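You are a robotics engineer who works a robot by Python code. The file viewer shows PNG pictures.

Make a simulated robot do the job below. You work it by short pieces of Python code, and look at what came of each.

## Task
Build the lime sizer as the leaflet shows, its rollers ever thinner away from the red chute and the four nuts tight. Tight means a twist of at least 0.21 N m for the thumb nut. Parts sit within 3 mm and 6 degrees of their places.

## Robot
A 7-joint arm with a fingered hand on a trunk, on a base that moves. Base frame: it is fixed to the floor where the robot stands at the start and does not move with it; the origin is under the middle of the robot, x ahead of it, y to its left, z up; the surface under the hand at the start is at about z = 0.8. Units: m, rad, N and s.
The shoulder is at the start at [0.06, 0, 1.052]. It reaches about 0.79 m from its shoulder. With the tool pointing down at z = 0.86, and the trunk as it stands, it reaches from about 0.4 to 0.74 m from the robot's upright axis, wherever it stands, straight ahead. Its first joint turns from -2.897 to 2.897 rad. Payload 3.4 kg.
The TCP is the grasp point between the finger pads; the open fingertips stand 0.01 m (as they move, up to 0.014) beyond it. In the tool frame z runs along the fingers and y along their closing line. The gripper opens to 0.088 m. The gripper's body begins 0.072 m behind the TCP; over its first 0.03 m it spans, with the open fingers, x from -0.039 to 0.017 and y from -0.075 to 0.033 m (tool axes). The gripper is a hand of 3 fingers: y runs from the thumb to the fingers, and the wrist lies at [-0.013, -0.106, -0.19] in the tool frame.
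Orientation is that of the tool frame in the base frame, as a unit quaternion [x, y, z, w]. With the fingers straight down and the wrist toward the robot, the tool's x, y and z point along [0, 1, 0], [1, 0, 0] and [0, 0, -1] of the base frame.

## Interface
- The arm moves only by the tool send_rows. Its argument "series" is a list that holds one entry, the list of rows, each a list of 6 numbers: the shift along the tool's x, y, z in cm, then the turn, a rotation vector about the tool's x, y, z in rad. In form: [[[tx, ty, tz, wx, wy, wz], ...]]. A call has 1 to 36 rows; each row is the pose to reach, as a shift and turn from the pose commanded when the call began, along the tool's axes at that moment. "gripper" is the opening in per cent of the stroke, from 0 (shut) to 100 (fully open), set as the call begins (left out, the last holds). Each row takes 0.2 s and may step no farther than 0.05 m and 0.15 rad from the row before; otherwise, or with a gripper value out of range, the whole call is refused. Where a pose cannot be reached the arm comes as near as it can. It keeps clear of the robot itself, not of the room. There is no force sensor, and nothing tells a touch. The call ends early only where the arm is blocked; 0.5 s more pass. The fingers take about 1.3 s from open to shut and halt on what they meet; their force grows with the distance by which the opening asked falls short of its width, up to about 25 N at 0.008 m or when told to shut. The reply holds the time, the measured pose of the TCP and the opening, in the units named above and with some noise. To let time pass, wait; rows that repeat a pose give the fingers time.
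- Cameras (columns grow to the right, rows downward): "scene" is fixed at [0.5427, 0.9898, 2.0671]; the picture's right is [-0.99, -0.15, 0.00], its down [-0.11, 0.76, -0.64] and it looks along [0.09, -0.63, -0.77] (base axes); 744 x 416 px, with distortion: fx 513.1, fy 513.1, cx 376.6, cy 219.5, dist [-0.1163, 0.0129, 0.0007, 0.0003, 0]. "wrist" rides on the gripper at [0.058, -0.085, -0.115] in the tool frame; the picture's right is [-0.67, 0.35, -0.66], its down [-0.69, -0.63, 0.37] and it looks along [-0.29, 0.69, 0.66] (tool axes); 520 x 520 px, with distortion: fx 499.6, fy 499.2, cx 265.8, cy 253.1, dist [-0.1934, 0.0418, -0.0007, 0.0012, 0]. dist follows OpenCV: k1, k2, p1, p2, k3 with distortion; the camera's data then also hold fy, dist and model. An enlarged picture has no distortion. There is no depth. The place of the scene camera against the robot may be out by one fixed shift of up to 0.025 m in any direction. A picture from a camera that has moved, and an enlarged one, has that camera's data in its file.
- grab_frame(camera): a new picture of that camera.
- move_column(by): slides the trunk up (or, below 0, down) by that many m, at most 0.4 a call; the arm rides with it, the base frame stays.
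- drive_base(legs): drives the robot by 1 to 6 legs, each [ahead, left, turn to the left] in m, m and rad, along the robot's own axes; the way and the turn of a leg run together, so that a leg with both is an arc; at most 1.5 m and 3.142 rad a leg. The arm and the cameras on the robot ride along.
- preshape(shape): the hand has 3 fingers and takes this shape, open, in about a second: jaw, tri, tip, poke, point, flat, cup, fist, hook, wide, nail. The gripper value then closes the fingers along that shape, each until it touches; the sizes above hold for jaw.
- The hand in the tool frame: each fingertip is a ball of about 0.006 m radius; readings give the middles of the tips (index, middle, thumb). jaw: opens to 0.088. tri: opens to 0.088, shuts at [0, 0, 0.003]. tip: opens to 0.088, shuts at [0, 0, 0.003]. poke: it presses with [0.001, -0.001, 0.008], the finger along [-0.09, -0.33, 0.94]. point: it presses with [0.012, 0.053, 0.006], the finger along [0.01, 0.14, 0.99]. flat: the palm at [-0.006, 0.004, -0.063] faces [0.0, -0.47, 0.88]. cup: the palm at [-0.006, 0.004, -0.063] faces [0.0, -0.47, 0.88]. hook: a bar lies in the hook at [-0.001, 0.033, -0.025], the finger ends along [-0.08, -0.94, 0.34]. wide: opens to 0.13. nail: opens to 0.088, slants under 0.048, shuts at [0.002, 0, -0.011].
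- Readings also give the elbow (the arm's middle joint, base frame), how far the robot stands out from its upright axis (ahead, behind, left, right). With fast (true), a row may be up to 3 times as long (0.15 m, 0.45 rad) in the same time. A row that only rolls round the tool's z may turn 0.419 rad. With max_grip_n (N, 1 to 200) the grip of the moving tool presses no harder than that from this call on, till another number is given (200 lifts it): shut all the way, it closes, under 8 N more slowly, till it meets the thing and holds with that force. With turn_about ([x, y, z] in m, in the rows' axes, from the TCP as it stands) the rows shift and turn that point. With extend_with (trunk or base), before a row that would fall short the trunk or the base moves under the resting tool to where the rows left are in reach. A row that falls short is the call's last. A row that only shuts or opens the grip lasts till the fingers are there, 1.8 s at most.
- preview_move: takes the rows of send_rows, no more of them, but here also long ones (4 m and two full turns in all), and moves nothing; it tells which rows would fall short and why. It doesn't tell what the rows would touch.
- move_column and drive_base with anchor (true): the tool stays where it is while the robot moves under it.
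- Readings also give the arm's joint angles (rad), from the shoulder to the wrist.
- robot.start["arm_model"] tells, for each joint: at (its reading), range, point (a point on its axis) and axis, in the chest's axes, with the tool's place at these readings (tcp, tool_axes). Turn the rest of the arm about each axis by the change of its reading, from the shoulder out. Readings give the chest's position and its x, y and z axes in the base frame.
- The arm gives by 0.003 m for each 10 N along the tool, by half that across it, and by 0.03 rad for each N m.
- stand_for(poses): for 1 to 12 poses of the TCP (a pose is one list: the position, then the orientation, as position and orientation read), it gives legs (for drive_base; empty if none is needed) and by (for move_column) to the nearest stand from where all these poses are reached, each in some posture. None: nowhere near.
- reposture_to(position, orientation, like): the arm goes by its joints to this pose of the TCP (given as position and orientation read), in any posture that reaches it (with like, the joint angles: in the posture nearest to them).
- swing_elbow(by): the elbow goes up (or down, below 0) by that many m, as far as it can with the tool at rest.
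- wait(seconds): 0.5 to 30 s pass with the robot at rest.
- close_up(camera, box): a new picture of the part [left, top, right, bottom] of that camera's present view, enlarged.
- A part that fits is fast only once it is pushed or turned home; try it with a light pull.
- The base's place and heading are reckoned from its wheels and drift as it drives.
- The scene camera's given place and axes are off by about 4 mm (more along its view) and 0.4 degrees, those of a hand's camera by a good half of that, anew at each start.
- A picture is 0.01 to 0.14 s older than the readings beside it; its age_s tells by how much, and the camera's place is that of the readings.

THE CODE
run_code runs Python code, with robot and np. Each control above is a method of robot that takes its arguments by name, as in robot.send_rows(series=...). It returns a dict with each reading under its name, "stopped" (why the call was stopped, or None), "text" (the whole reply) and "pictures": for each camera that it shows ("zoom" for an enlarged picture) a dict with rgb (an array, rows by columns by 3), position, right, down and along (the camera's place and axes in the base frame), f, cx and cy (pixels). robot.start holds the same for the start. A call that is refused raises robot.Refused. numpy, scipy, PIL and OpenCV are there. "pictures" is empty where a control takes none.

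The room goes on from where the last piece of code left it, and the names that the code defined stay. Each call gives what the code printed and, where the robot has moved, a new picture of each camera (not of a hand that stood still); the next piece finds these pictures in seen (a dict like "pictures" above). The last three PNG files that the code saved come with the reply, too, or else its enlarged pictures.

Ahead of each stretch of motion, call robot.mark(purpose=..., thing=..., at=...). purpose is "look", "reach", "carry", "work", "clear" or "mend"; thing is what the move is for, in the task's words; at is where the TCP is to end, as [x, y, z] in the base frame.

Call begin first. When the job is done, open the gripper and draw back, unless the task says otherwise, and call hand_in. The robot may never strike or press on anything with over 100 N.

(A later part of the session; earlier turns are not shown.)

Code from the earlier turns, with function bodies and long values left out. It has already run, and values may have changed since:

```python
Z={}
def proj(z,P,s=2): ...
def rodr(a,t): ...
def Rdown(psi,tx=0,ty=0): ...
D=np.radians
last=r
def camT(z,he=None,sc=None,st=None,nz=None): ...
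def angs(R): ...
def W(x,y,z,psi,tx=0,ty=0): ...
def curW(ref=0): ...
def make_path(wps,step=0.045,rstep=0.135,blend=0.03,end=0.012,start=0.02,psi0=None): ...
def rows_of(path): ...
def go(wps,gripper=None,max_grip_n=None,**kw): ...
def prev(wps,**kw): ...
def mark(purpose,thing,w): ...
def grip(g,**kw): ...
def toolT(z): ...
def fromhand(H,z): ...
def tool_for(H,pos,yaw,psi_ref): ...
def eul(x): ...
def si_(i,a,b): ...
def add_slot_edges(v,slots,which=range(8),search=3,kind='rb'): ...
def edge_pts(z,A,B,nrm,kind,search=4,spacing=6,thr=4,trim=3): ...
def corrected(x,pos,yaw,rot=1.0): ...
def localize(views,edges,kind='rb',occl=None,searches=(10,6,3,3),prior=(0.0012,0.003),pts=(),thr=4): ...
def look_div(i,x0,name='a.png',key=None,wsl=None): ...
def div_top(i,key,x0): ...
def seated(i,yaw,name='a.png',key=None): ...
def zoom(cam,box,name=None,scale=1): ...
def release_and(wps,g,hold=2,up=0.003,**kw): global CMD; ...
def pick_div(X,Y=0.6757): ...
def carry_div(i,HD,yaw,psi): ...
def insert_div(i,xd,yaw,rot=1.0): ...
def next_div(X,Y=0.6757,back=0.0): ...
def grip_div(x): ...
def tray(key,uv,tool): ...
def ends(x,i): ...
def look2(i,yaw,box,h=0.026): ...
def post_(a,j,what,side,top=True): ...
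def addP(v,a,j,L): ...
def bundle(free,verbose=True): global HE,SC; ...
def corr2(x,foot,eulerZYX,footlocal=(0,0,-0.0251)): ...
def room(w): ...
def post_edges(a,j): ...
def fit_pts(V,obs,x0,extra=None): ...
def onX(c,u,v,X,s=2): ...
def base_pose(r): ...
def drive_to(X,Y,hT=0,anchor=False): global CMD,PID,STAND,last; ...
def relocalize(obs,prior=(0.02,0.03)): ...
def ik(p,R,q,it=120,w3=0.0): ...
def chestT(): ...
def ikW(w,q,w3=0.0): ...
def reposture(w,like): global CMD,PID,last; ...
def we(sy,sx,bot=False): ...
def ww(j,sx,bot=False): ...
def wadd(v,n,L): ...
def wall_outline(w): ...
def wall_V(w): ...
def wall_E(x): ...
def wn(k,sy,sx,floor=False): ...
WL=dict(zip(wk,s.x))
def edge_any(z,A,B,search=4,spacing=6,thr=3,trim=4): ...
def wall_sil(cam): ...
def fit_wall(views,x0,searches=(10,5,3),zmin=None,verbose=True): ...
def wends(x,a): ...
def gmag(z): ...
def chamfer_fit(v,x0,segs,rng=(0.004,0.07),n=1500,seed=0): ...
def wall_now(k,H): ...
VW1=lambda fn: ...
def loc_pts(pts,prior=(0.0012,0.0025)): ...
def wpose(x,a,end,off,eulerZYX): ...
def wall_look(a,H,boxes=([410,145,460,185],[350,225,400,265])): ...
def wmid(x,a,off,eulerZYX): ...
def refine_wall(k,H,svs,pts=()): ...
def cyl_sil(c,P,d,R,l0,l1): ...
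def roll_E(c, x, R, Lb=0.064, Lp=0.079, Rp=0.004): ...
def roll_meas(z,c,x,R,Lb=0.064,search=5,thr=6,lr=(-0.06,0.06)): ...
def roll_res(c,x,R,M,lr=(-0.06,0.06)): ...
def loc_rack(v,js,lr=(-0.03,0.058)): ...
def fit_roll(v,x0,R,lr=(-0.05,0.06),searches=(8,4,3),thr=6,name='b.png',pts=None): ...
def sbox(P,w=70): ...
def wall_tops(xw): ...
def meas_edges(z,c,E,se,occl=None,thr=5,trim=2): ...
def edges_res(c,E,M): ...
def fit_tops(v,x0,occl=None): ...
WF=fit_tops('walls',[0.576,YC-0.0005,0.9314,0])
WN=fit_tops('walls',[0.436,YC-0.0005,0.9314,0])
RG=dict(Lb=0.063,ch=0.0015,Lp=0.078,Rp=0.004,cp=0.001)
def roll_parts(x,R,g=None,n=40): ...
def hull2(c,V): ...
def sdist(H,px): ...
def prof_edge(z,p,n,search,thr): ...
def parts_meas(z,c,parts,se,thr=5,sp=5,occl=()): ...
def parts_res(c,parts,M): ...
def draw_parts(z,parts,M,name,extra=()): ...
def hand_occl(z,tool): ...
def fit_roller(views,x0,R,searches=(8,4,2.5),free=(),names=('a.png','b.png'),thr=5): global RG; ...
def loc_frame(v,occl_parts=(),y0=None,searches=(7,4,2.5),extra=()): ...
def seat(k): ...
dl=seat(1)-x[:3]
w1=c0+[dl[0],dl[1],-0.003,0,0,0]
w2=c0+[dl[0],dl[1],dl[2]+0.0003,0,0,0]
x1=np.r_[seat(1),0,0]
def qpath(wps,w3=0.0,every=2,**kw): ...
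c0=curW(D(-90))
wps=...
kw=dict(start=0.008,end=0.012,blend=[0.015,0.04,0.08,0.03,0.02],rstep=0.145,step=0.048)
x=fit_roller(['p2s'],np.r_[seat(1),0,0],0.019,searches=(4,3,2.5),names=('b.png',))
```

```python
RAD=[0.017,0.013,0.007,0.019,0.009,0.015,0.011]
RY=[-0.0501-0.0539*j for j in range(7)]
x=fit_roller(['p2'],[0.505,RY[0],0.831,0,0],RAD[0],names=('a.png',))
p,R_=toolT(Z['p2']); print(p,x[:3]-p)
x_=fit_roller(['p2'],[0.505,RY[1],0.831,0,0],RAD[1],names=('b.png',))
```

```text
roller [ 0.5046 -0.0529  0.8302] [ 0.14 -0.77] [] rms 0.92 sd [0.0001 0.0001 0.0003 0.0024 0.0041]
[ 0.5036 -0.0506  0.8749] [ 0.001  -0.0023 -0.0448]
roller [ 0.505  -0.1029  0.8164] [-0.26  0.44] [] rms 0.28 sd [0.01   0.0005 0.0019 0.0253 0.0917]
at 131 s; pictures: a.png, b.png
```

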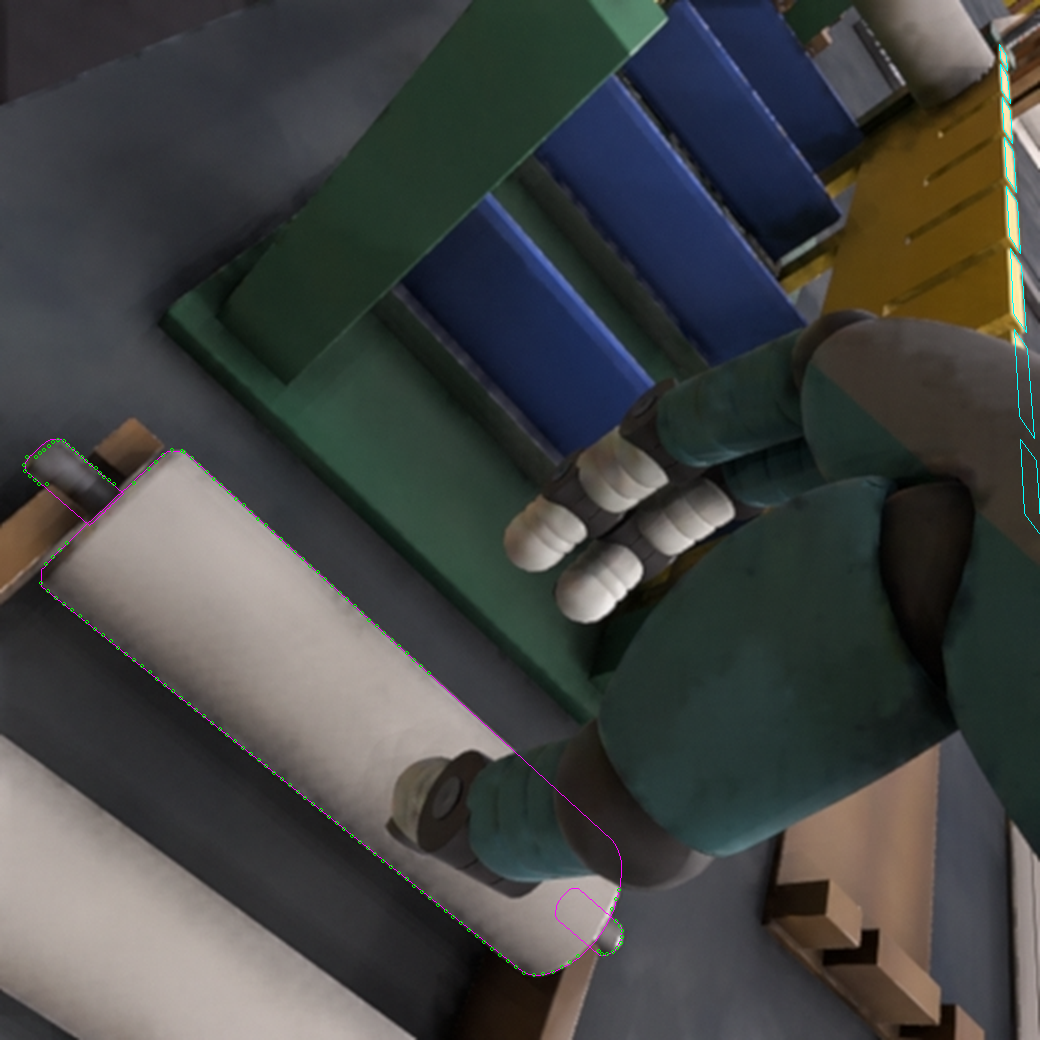

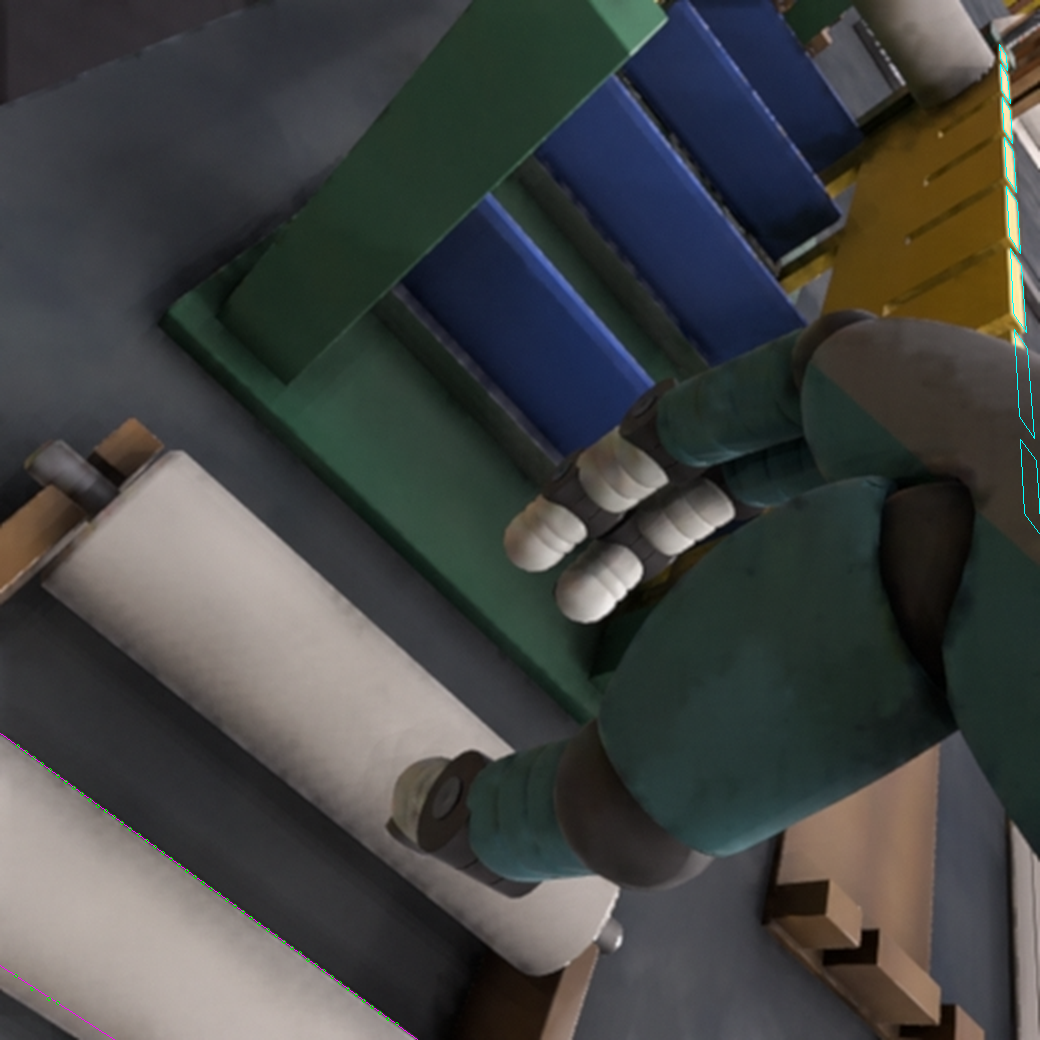

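```python
go([W(0.505,-0.0544,0.86,90,0),W(0.505,-0.0544,0.8312,90,0)],start=0.012,end=0.008,blend=0.008)
r=grip(0,max_grip_n=12)
Z['g2']=zoom('wrist',[0,0,520,520],'a.png',2)
def inh(v,R,x0=None,names=('a.png',),views=None,**kw):
    p,R_=toolT(Z[v])
    x0=np.r_[p+R_@[-0.001,0,0.002],0,0] if x0 is None else x0
    x=fit_roller([v] if views is None else views,x0,R,names=names,**kw); d=np.array([np.cos(x[3])*np.cos(x[4]),np.sin(x[3])*np.cos(x[4]),np.sin(x[4])])
    print('in hand',R_.T@(x[:3]-p),R_.T@d); return x,R_.T@(x[:3]-p),R_.T@d
x,hp,hd=inh('g2',0.017)
```

```text
4 rows
t 132.2 stopped None meas [ 0.5037 -0.0534  0.8323] [90.32 -0.14 -0.09] cmd [ 0.505  -0.0544  0.8312] [90. -0. -0.] gap 0.0412 q [0.295, 0.595, -0.155, 1.911, 0.763, 1.105, -2.525] trunk 0.066
t 133.5 stopped None meas [ 0.5039 -0.0543  0.8318] [90.32 -0.14 -0.09] cmd [ 0.505  -0.0544  0.8312] [90. -0. -0.] gap 0.0303 q [0.297, 0.595, -0.155, 1.909, 0.763, 1.107, -2.525] trunk 0.066
cam in tool [ 0.0589 -0.084  -0.1138] [0.0013 0.0004 0.0009]
roller [ 0.5048 -0.0532  0.8294] [ 0.28 -0.72] [] rms 0.6 sd [0.0001 0.0001 0.0002 0.0024 0.0031]
in hand [-0.0014 -0.0013  0.0013] [-0.9999 -0.0009  0.0133]
at 134 s; pictures: scene, wrist, a.png
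```

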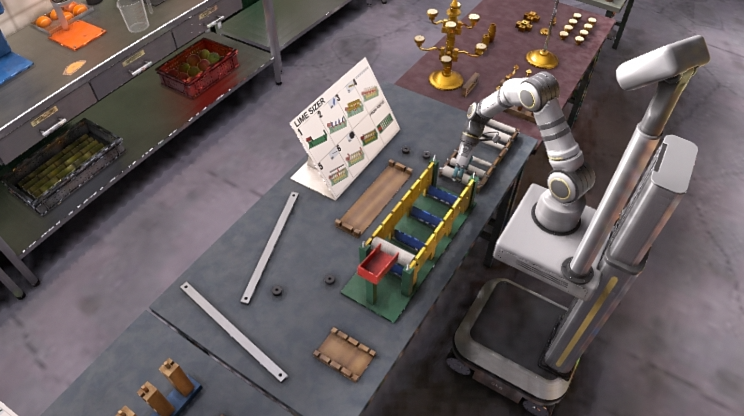

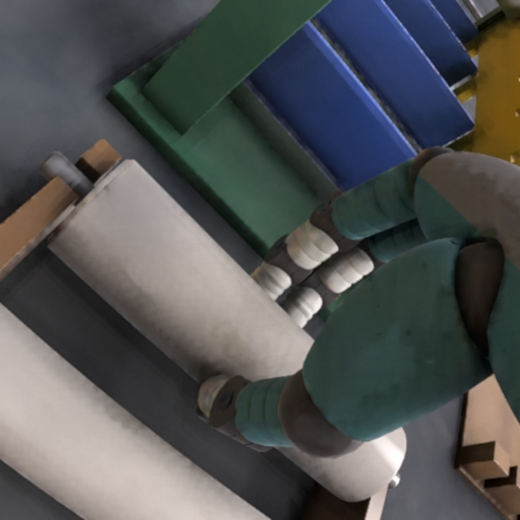

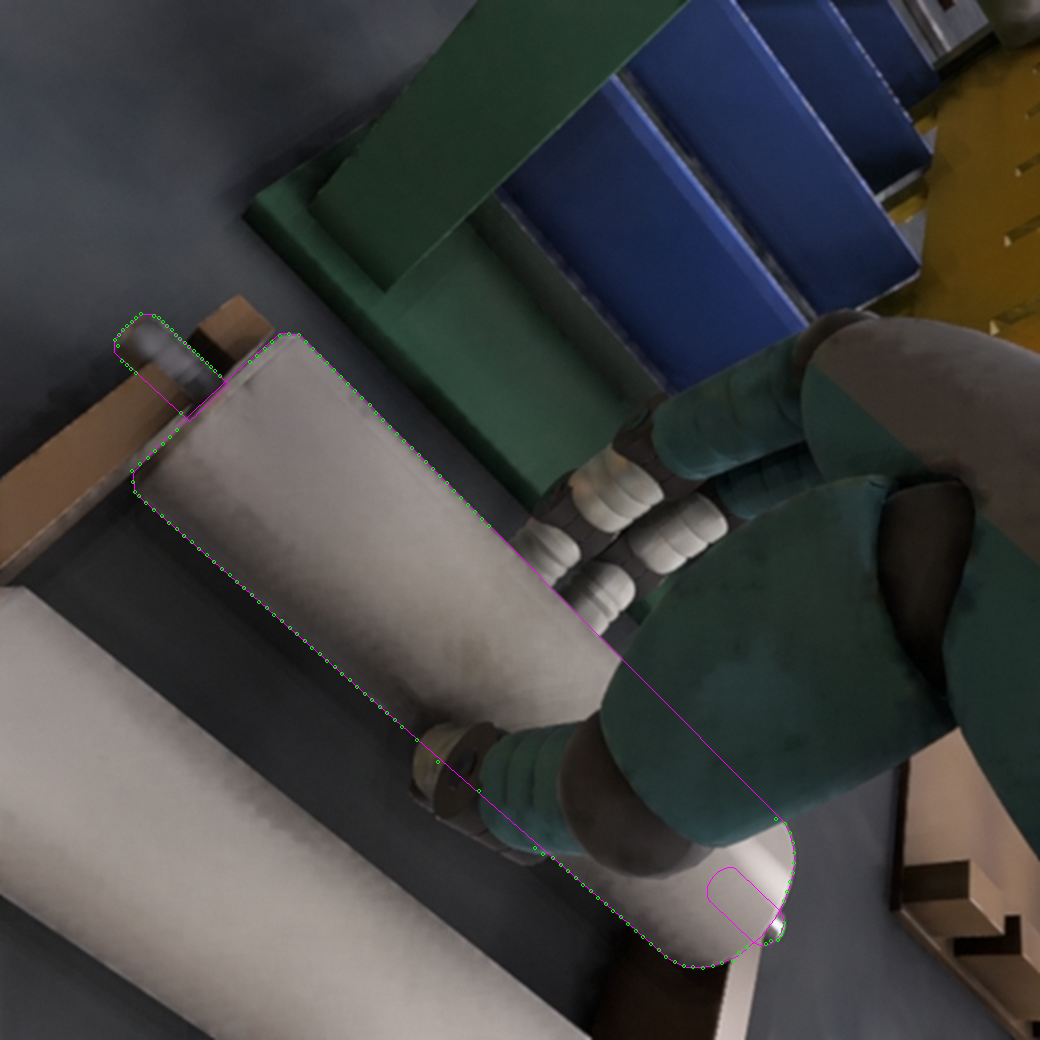

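```python
OFF=np.array([-0.0005,0.004,0.0])
def tcp_for(P,hp,tx,psi=90):
    return W(*(P-Rdown(D(psi),D(tx))@hp-OFF),psi,tx)
def sc_box(P,w=50,h=35):
    raw=dict(seen['scene']); raw['cam']='scene'
    u,v=proj(camT(raw),P,1)[0]; return [int(u-w),int(v-h),int(u+w),int(v+h)]
def carry_roller(k,R,hp,tx,name):
    c0=curW(D(90)); S=seat(k); wh=tcp_for(np.r_[S[:2],0.9314+R+0.005],hp,tx); zt=max(0.956+R+0.012,0.982); t0=np.degrees(c0[4])
    if c0[1]>-0.07: wps=[W(c0[0],c0[1],zt-0.02,90,t0),W(0.506,-0.02,zt+0.005,90,t0*0.5)]
    else: wps=[W(c0[0],c0[1],0.89,90,t0),W(0.506,-0.035,zt+0.005,90,t0*0.3)]
    if S[1]>0.15: wps+=[W(0.506,0.06,zt+0.003,90,tx*0.3),W(wh[0],wh[1]-0.02,wh[2]+0.015,90,tx),wh]
    else: wps+=[W(wh[0],wh[1]-0.005,zt+0.003,90,tx),wh]
    kw=dict(start=0.008,end=0.008,blend=0.03,step=0.048)
    rows=rows_of(make_path(wps,**kw)); t=robot.preview_move(series=[rows])['text']
    if 'every row is in reach' not in t: print(t); return None
    mark('carry',name,tcp_for(S,hp,tx)); go(wps,**kw)
    return look_roller('h%d'%k,np.r_[S[:2],0.9314+R+0.005,0,0],R,S)
def look_roller(v,x0,R,S,searches=(8,4,2.5)):
    Z[v]=zoom('wrist',[0,0,520,520]); Z[v+'s']=zoom('scene',sc_box(S+[0,0,0.02]))
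    loc_frame(v,roll_parts(x0,R+0.003),y0=[0,0.004,0,0,0,0])
    x,hp,hd=inh(v,R,x0,names=('a.png','b.png'),views=[v,v+'s'],searches=searches); print('to seat',S-x[:3]); return x
print(sc_box(seat(1)+[0,0,0.02]))
x=carry_roller(2,0.017,hp,-25,'second-thickest roller')
```

```text
[343, 213, 443, 283]
16 rows
t 137.7 stopped None meas [0.5047 0.3314 0.9537] [ 90.32 -24.83   0.  ] cmd [0.5055 0.3314 0.9551] [ 90. -25.   0.] gap 0.0282 q [-0.206, 0.435, 0.236, 1.918, 1.381, 0.878, -2.187] trunk 0.066
cam in tool [ 0.0583 -0.0845 -0.1149] [-0.0027  0.0021 -0.0017]
nz [-0.0002  0.0027  0.0005 -0.0002 -0.0002  0.0019] rms 0.96 51 tool [0.5051 0.3355 0.9549] [ 90.31 -24.77  -0.16] tool-cmd [-0.0004  0.0041 -0.0002]
roller [0.5067 0.3358 0.9517] [ 0.29 -0.41] [] rms 0.75 sd [0.0001 0.     0.     0.0007 0.0007]
in hand [-0.0016 -0.0011  0.003 ] [-1.     -0.0039  0.0091]
to seat [-0.0003 -0.001  -0.046 ]
at 138 s; pictures: scene, wrist, a.png, b.png
```

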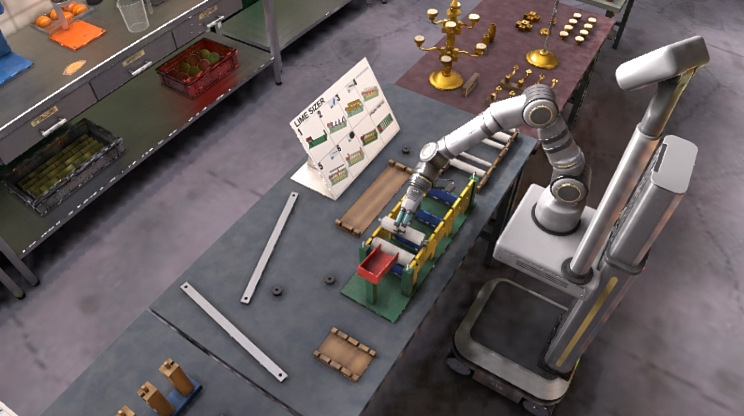

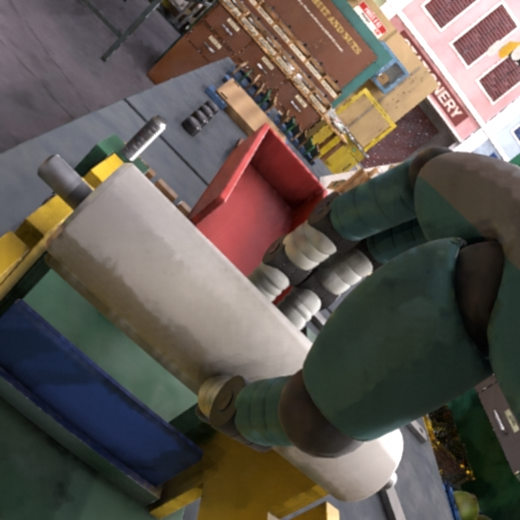

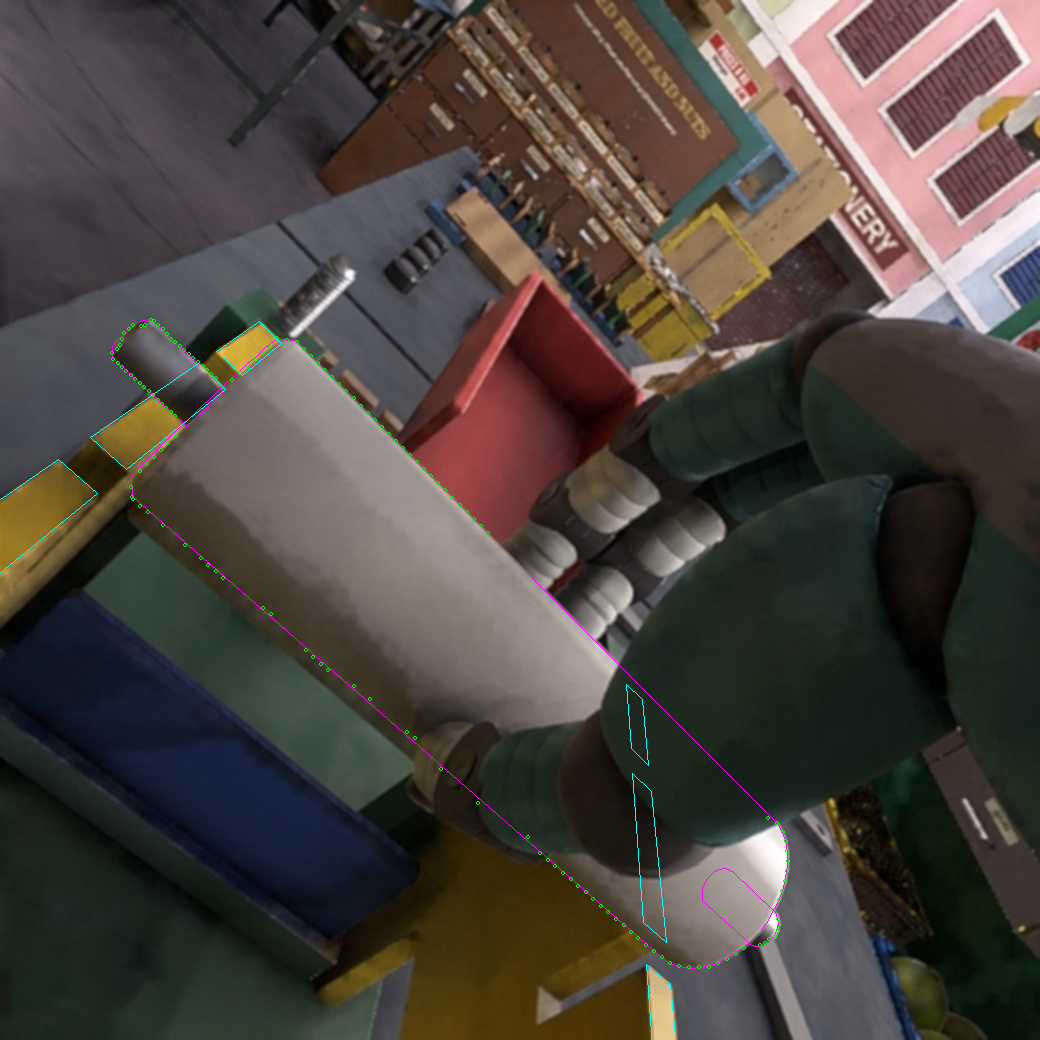

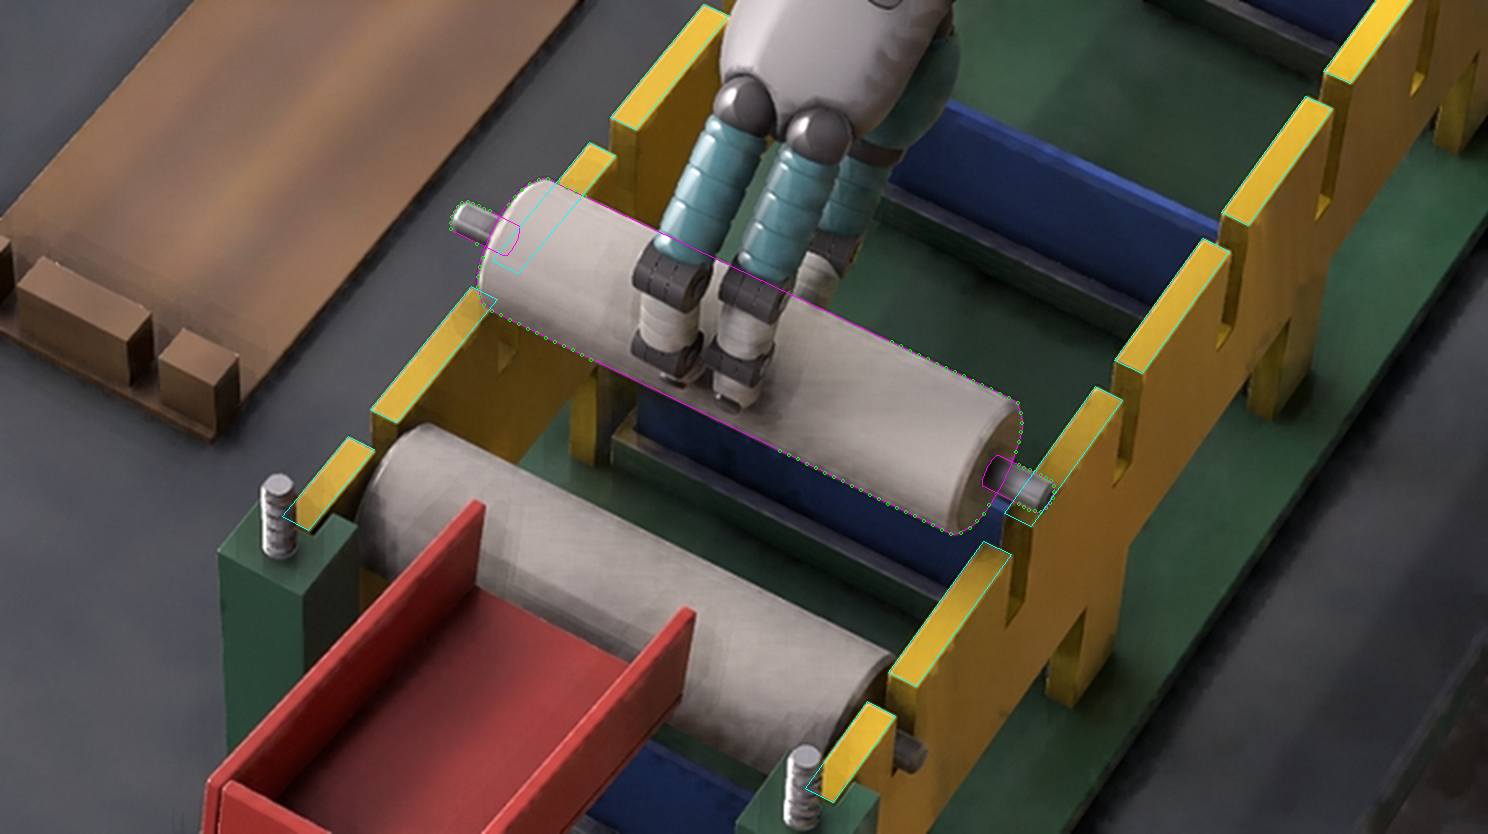

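```python
def lower_roller(k,R,x,dz=0.0003,rot=True):
    c0=curW(D(90)); S=seat(k); dl=S-x[:3]; c1=c0.copy()
    if rot and (abs(x[3])>D(0.5) or abs(x[4])>D(1.2)):
        Rc=rodr(np.array([0,0,1.]),-x[3])@rodr(np.array([0,1.,0]),x[4] if abs(x[4])>D(1.2) else 0); a=angs(Rc@Rdown(*c0[3:])); c1[3:]=a; print('turn',np.degrees(c1[3:]-c0[3:]))
    w1=c1+[dl[0],dl[1],-0.002,0,0,0]; w2=c1+[dl[0],dl[1],dl[2]+dz,0,0,0]
    go([w1,w2],start=0.004,end=0.004,step=0.014,blend=0.003)
    return look_roller('s%d'%k,np.r_[S,0,0],R,S,searches=(6,3,2.5))
x=lower_roller(2,0.017,x)
```

```text
7 rows
t 139.6 stopped None meas [0.5061 0.3301 0.9088] [ 90.32 -24.83   0.  ] cmd [0.5052 0.3303 0.9094] [ 90. -25.  -0.] gap 0.0283 q [-0.192, 0.553, 0.246, 1.922, 1.447, 0.848, -2.337] trunk 0.066
cam in tool [ 0.0604 -0.0844 -0.115 ] [-0.001   0.0001 -0.0022]
nz [ 0.0015  0.0031  0.0006 -0.0006 -0.0015  0.0014] rms 1.1 130 tool [0.5057 0.3347 0.91  ] [ 90.43 -24.72  -0.21] tool-cmd [0.0005 0.0043 0.0006]
roller [0.5069 0.3342 0.9071] [0.08 0.11] [] rms 0.86 sd [0.0001 0.0001 0.     0.001  0.001 ]
in hand [-0.0012 -0.0016  0.0025] [-1.     -0.0057 -0.0007]
to seat [-0.0005  0.0005 -0.0014]
at 140 s; pictures: scene, wrist, a.png, b.png
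```

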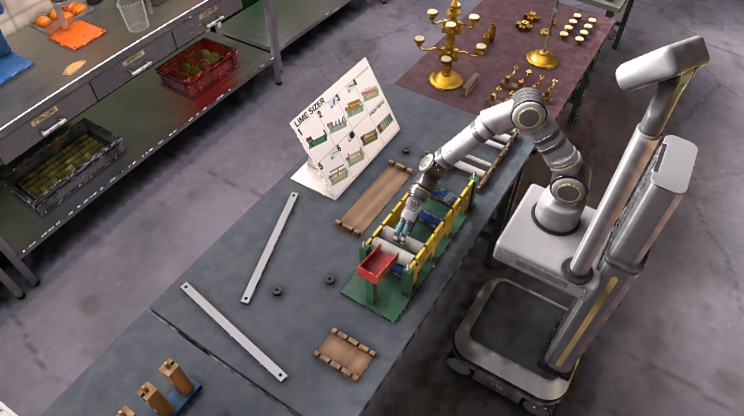

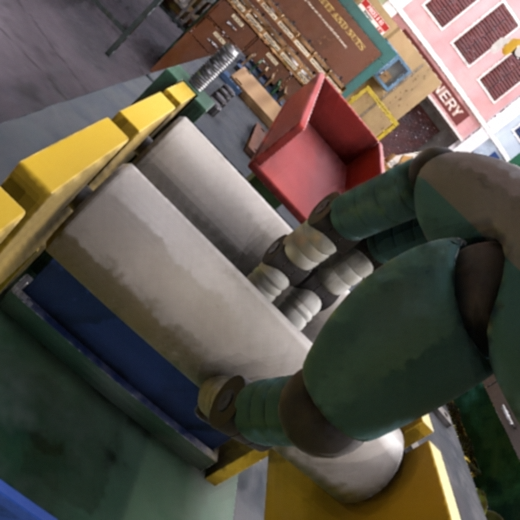

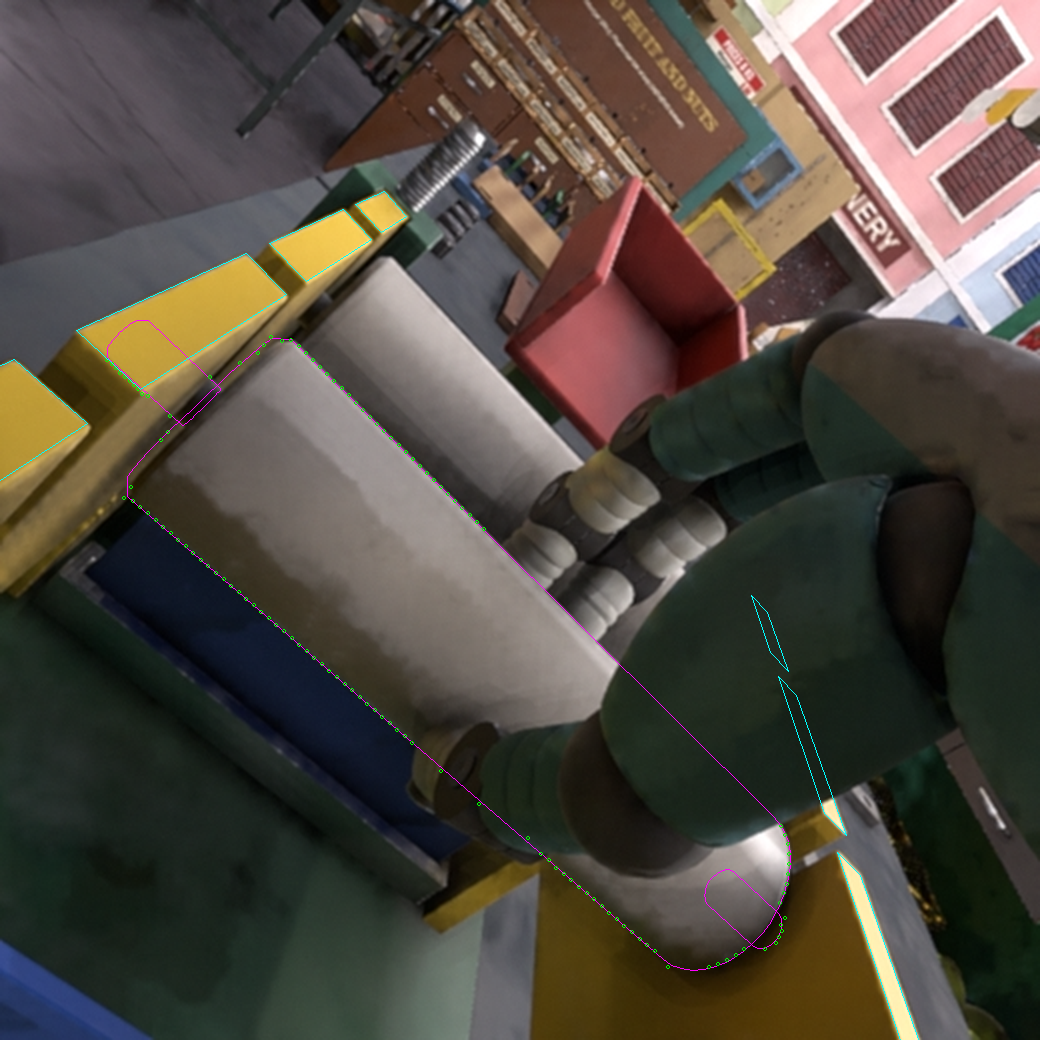

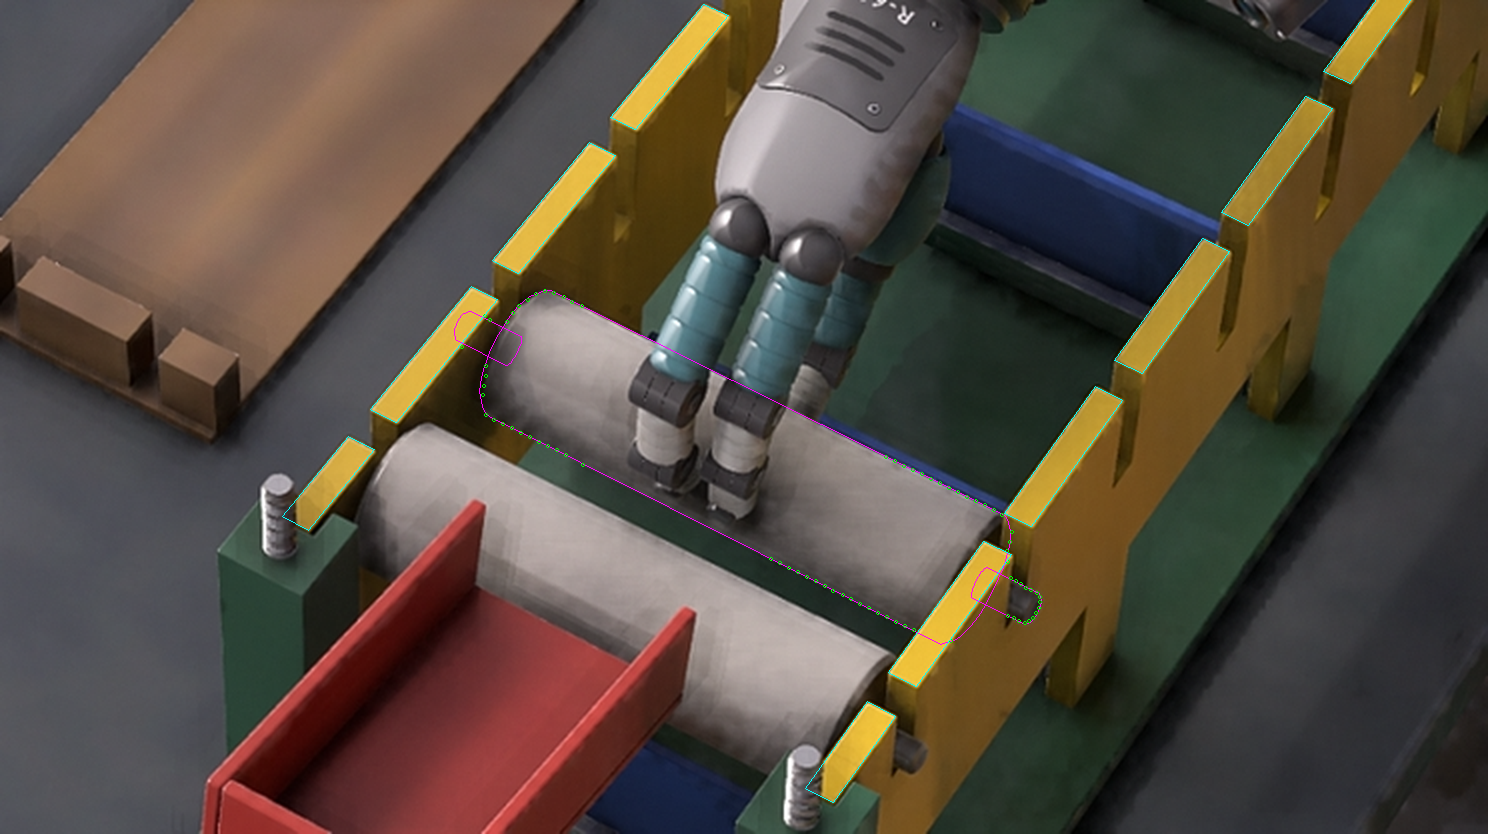

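```python
def next_roller(j,tx,g,nprev,name,kprev):
    c0=curW(D(90)); t0=np.degrees(c0[4]); zc=Rdown(*c0[3:])[:,2]
    wg=tcp_for(np.array([0.5058,RY[j]-0.0003,0.8305]),np.array([-0.0012,0,0.001]),tx); zg=Rdown(*wg[3:])[:,2]
    w1=c0+np.r_[-zc*0.045,0,0,0]
    wps=[w1]
    if c0[1]>0.15: wps+=[W(0.506,w1[1]-0.05,0.975,90,t0*0.7),W(0.506,0.0,0.975,90,tx*0.2)]
    else: wps+=[W(0.506,w1[1]-0.03,0.96,90,t0*0.5),W(0.506,-0.02,0.955,90,tx*0.2)]
    wps+=[wg-np.r_[zg*0.07,0,0,0],wg]
    kw=dict(start=0.008,end=0.007,blend=[0.015,0.03,0.03,0.035],step=0.048)
    rows=rows_of(make_path(wps,**kw)); t=robot.preview_move(series=[rows])['text']
    if 'every row is in reach' not in t: print(t); return None
    mark('clear',nprev,w1); grip(g)
    mark('reach',name,wg); go(wps,**kw); grip(0,max_grip_n=12)
    v='g%d'%(kprev+1); Z[v]=zoom('wrist',[0,0,520,520])
    return inh(v,RAD[j])
x,hp,hd=next_roller(5,10,43,'second-thickest roller','third roller (30 mm)',2)
```

```text
t 140.8 stopped None meas [0.5059 0.3301 0.9092] [ 90.32 -24.72  -0.02] cmd [0.5052 0.3303 0.9094] [ 90. -25.  -0.] gap 0.0364 q [-0.194, 0.552, 0.246, 1.922, 1.447, 0.848, -2.335] trunk 0.066
21 rows
t 145.9 stopped None meas [ 0.5053 -0.3237  0.8319] [90.    9.85 -0.07] cmd [ 0.5051 -0.3237  0.8315] [90. 10. -0.] gap 0.0366 q [0.693, 1.049, -0.288, 1.042, 0.545, 1.487, -2.618] trunk 0.066
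t 147.2 stopped None meas [ 0.5052 -0.3234  0.8317] [90.    9.85 -0.07] cmd [ 0.5051 -0.3237  0.8315] [90. 10.  0.] gap 0.0264 q [0.691, 1.049, -0.288, 1.045, 0.545, 1.485, -2.618] trunk 0.066
cam in tool [ 0.059  -0.0844 -0.115 ] [ 0.0016 -0.0007 -0.0001]
roller [ 0.5045 -0.3228  0.8308] [ 0.2  -0.71] [] rms 0.64 sd [0.0001 0.0001 0.0002 0.002  0.0035]
in hand [-0.0001 -0.0012  0.0009] [-0.9999  0.0044  0.0119]
at 147 s; pictures: scene, wrist, a.png
```

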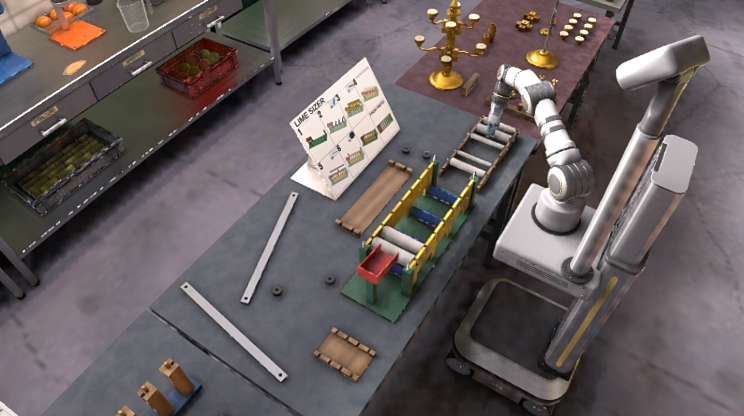

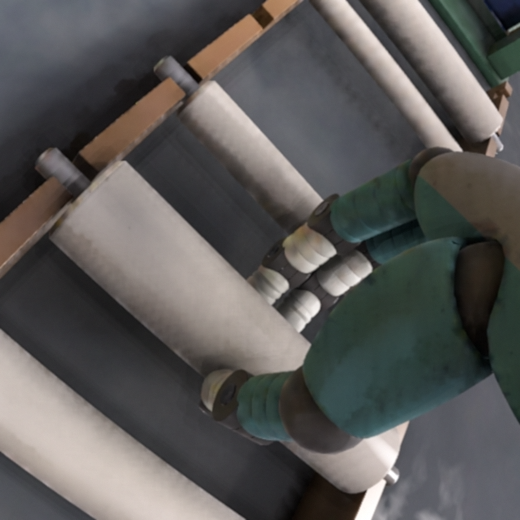

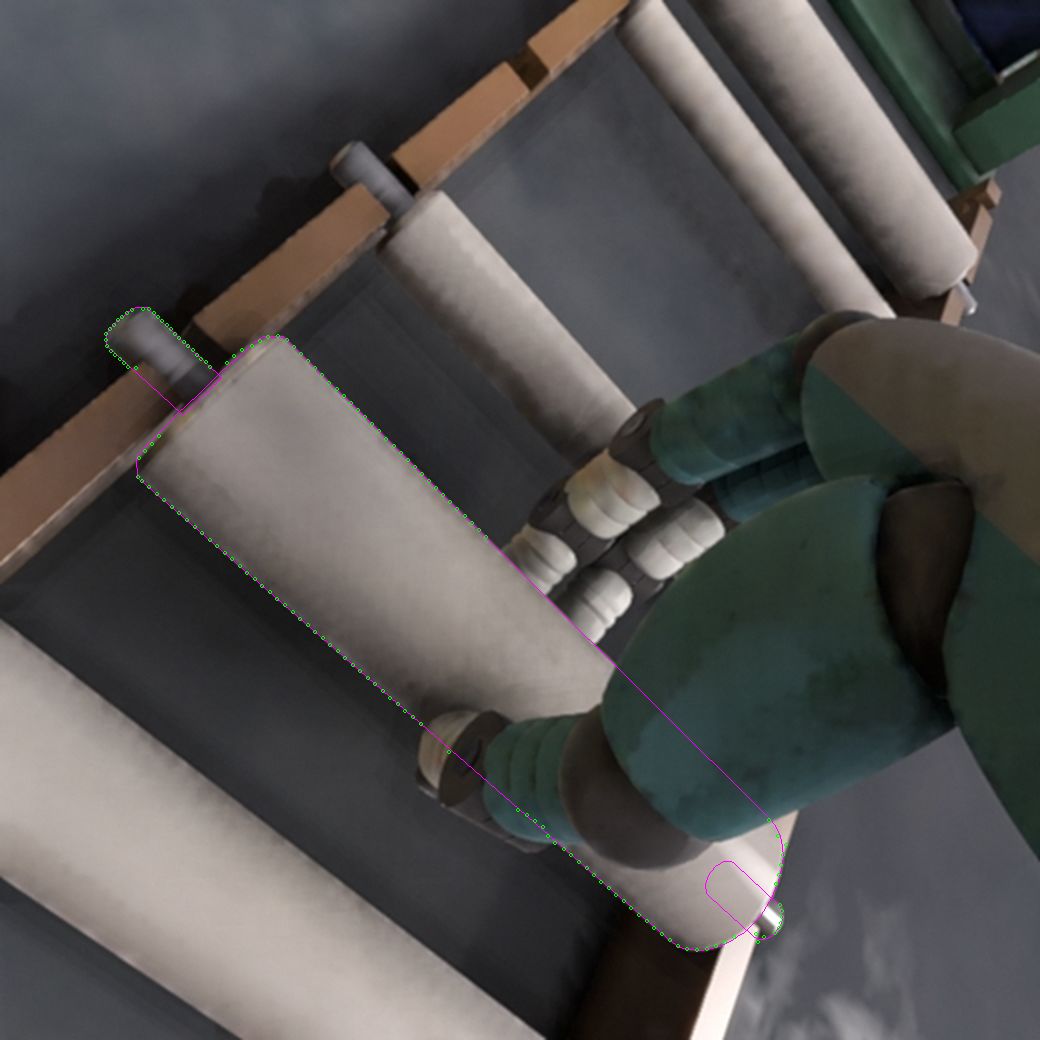

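```python
x=carry_roller(3,0.015,hp+[0,0,0.0013],-18,'third roller (30 mm)')
```

```text
19 rows
t 152.3 stopped None meas [0.5063 0.2769 0.9549] [ 90.14 -17.8   -0.08] cmd [0.5068 0.2773 0.9538] [ 90. -18.   0.] gap 0.0256 q [-0.18, 0.34, 0.154, 1.969, 1.21, 0.92, -2.087] trunk 0.066
cam in tool [ 0.0599 -0.0855 -0.1144] [ 0.0015  0.0009 -0.0025]
nz [ 0.0012  0.0028  0.0006 -0.0015 -0.0014  0.0014] rms 1.1 76 tool [0.5061 0.2807 0.9554] [ 90.35 -17.77  -0.3 ] tool-cmd [-0.0007  0.0035  0.0015]
roller [0.5065 0.28   0.9531] [0.43 1.51] [] rms 0.72 sd [0.0001 0.     0.     0.0007 0.0006]
in hand [-0.0004 -0.0013  0.0019] [-0.9998  0.0085 -0.0196]
to seat [-0.0001  0.0008 -0.0521]
at 152 s; pictures: scene, wrist, a.png, b.png
```

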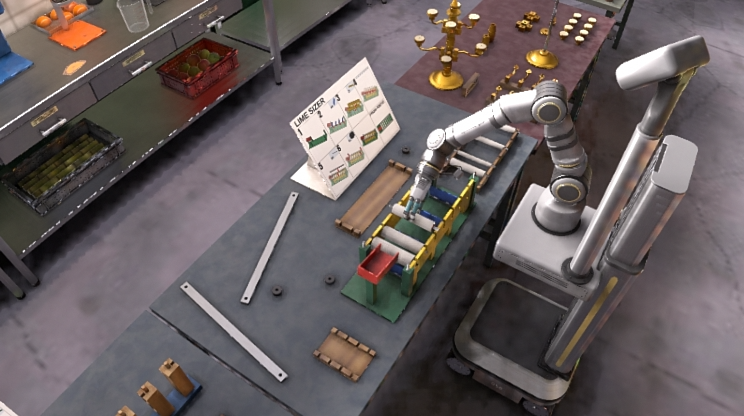

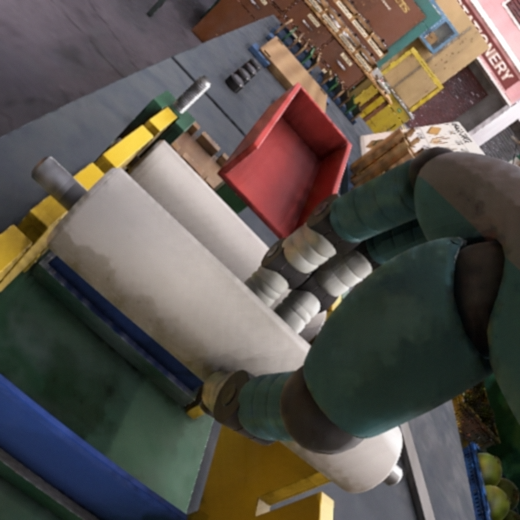

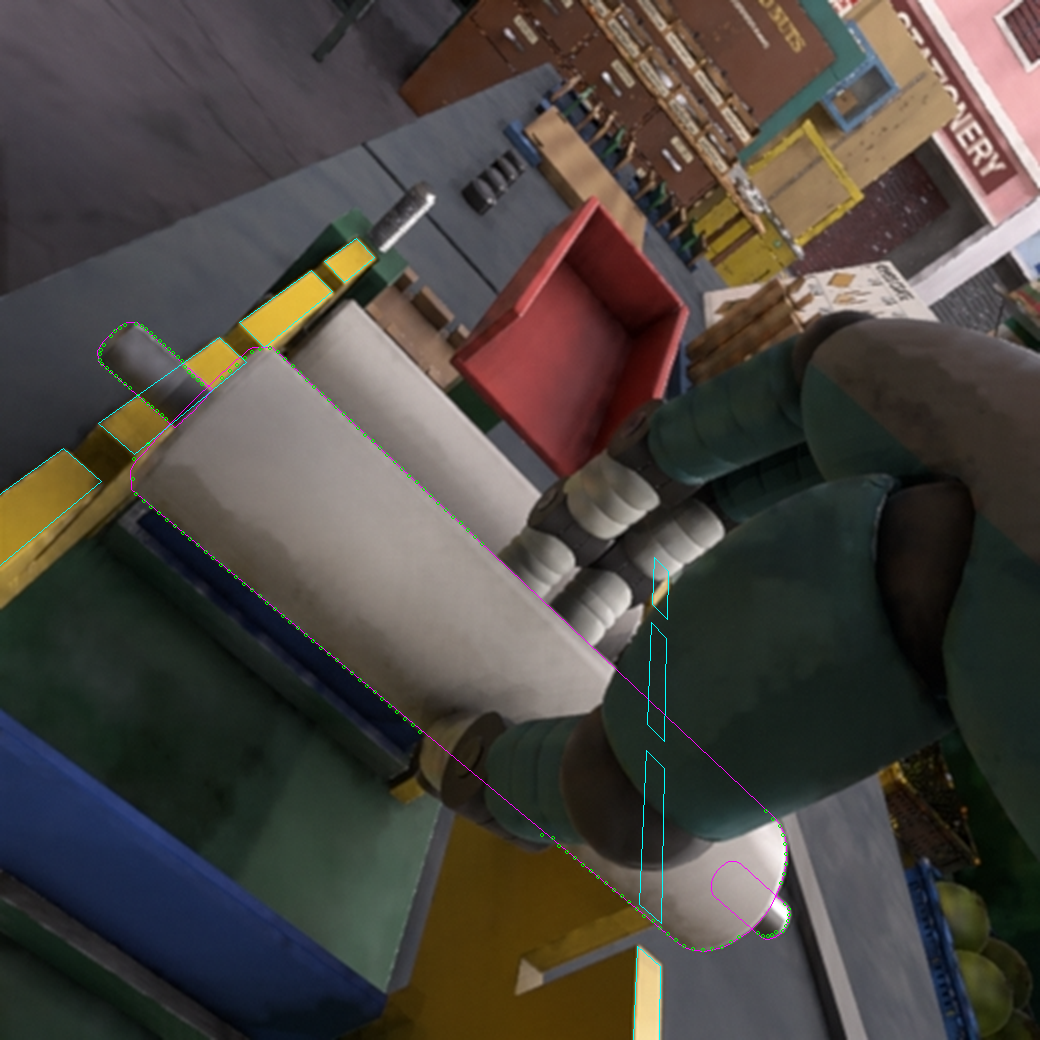

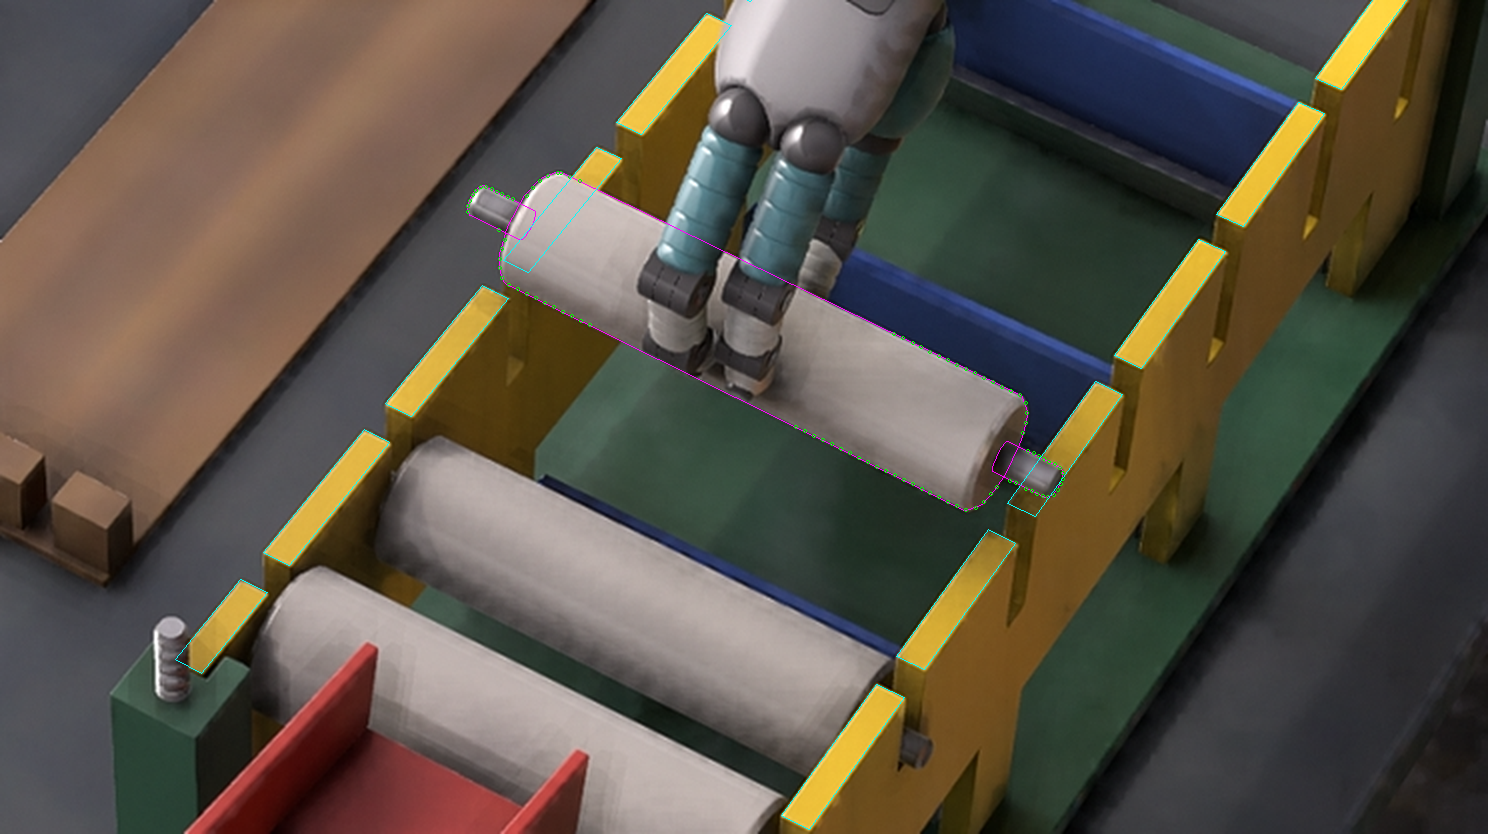

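```python
x=lower_roller(3,0.015,x,dz=0.0008)
```

```text
turn [-0.6686  0.0042  1.5333]
7 rows
t 154.1 stopped None meas [0.5062 0.2794 0.9034] [ 89.41 -18.14   1.18] cmd [0.5066 0.2781 0.9025] [ 89.33 -18.     1.53] gap 0.025 q [-0.162, 0.482, 0.173, 1.97, 1.286, 0.869, -2.229] trunk 0.066
cam in tool [ 0.0582 -0.0856 -0.1155] [-0.0006 -0.0019  0.0004]
nz [ 0.0007  0.0025  0.0001 -0.001  -0.0015  0.0033] rms 1.15 162 tool [0.5071 0.2821 0.9039] [ 89.62 -17.99   1.16] tool-cmd [0.0004 0.0041 0.0014]
roller [0.5067 0.2814 0.9016] [-0.12 -0.34] [] rms 0.93 sd [0.0001 0.     0.     0.0009 0.001 ]
in hand [ 0.0003 -0.0014  0.002 ] [-0.9999  0.0056 -0.0127]
to seat [-0.0003 -0.0006 -0.0006]
at 154 s; pictures: scene, wrist, a.png, b.png
```

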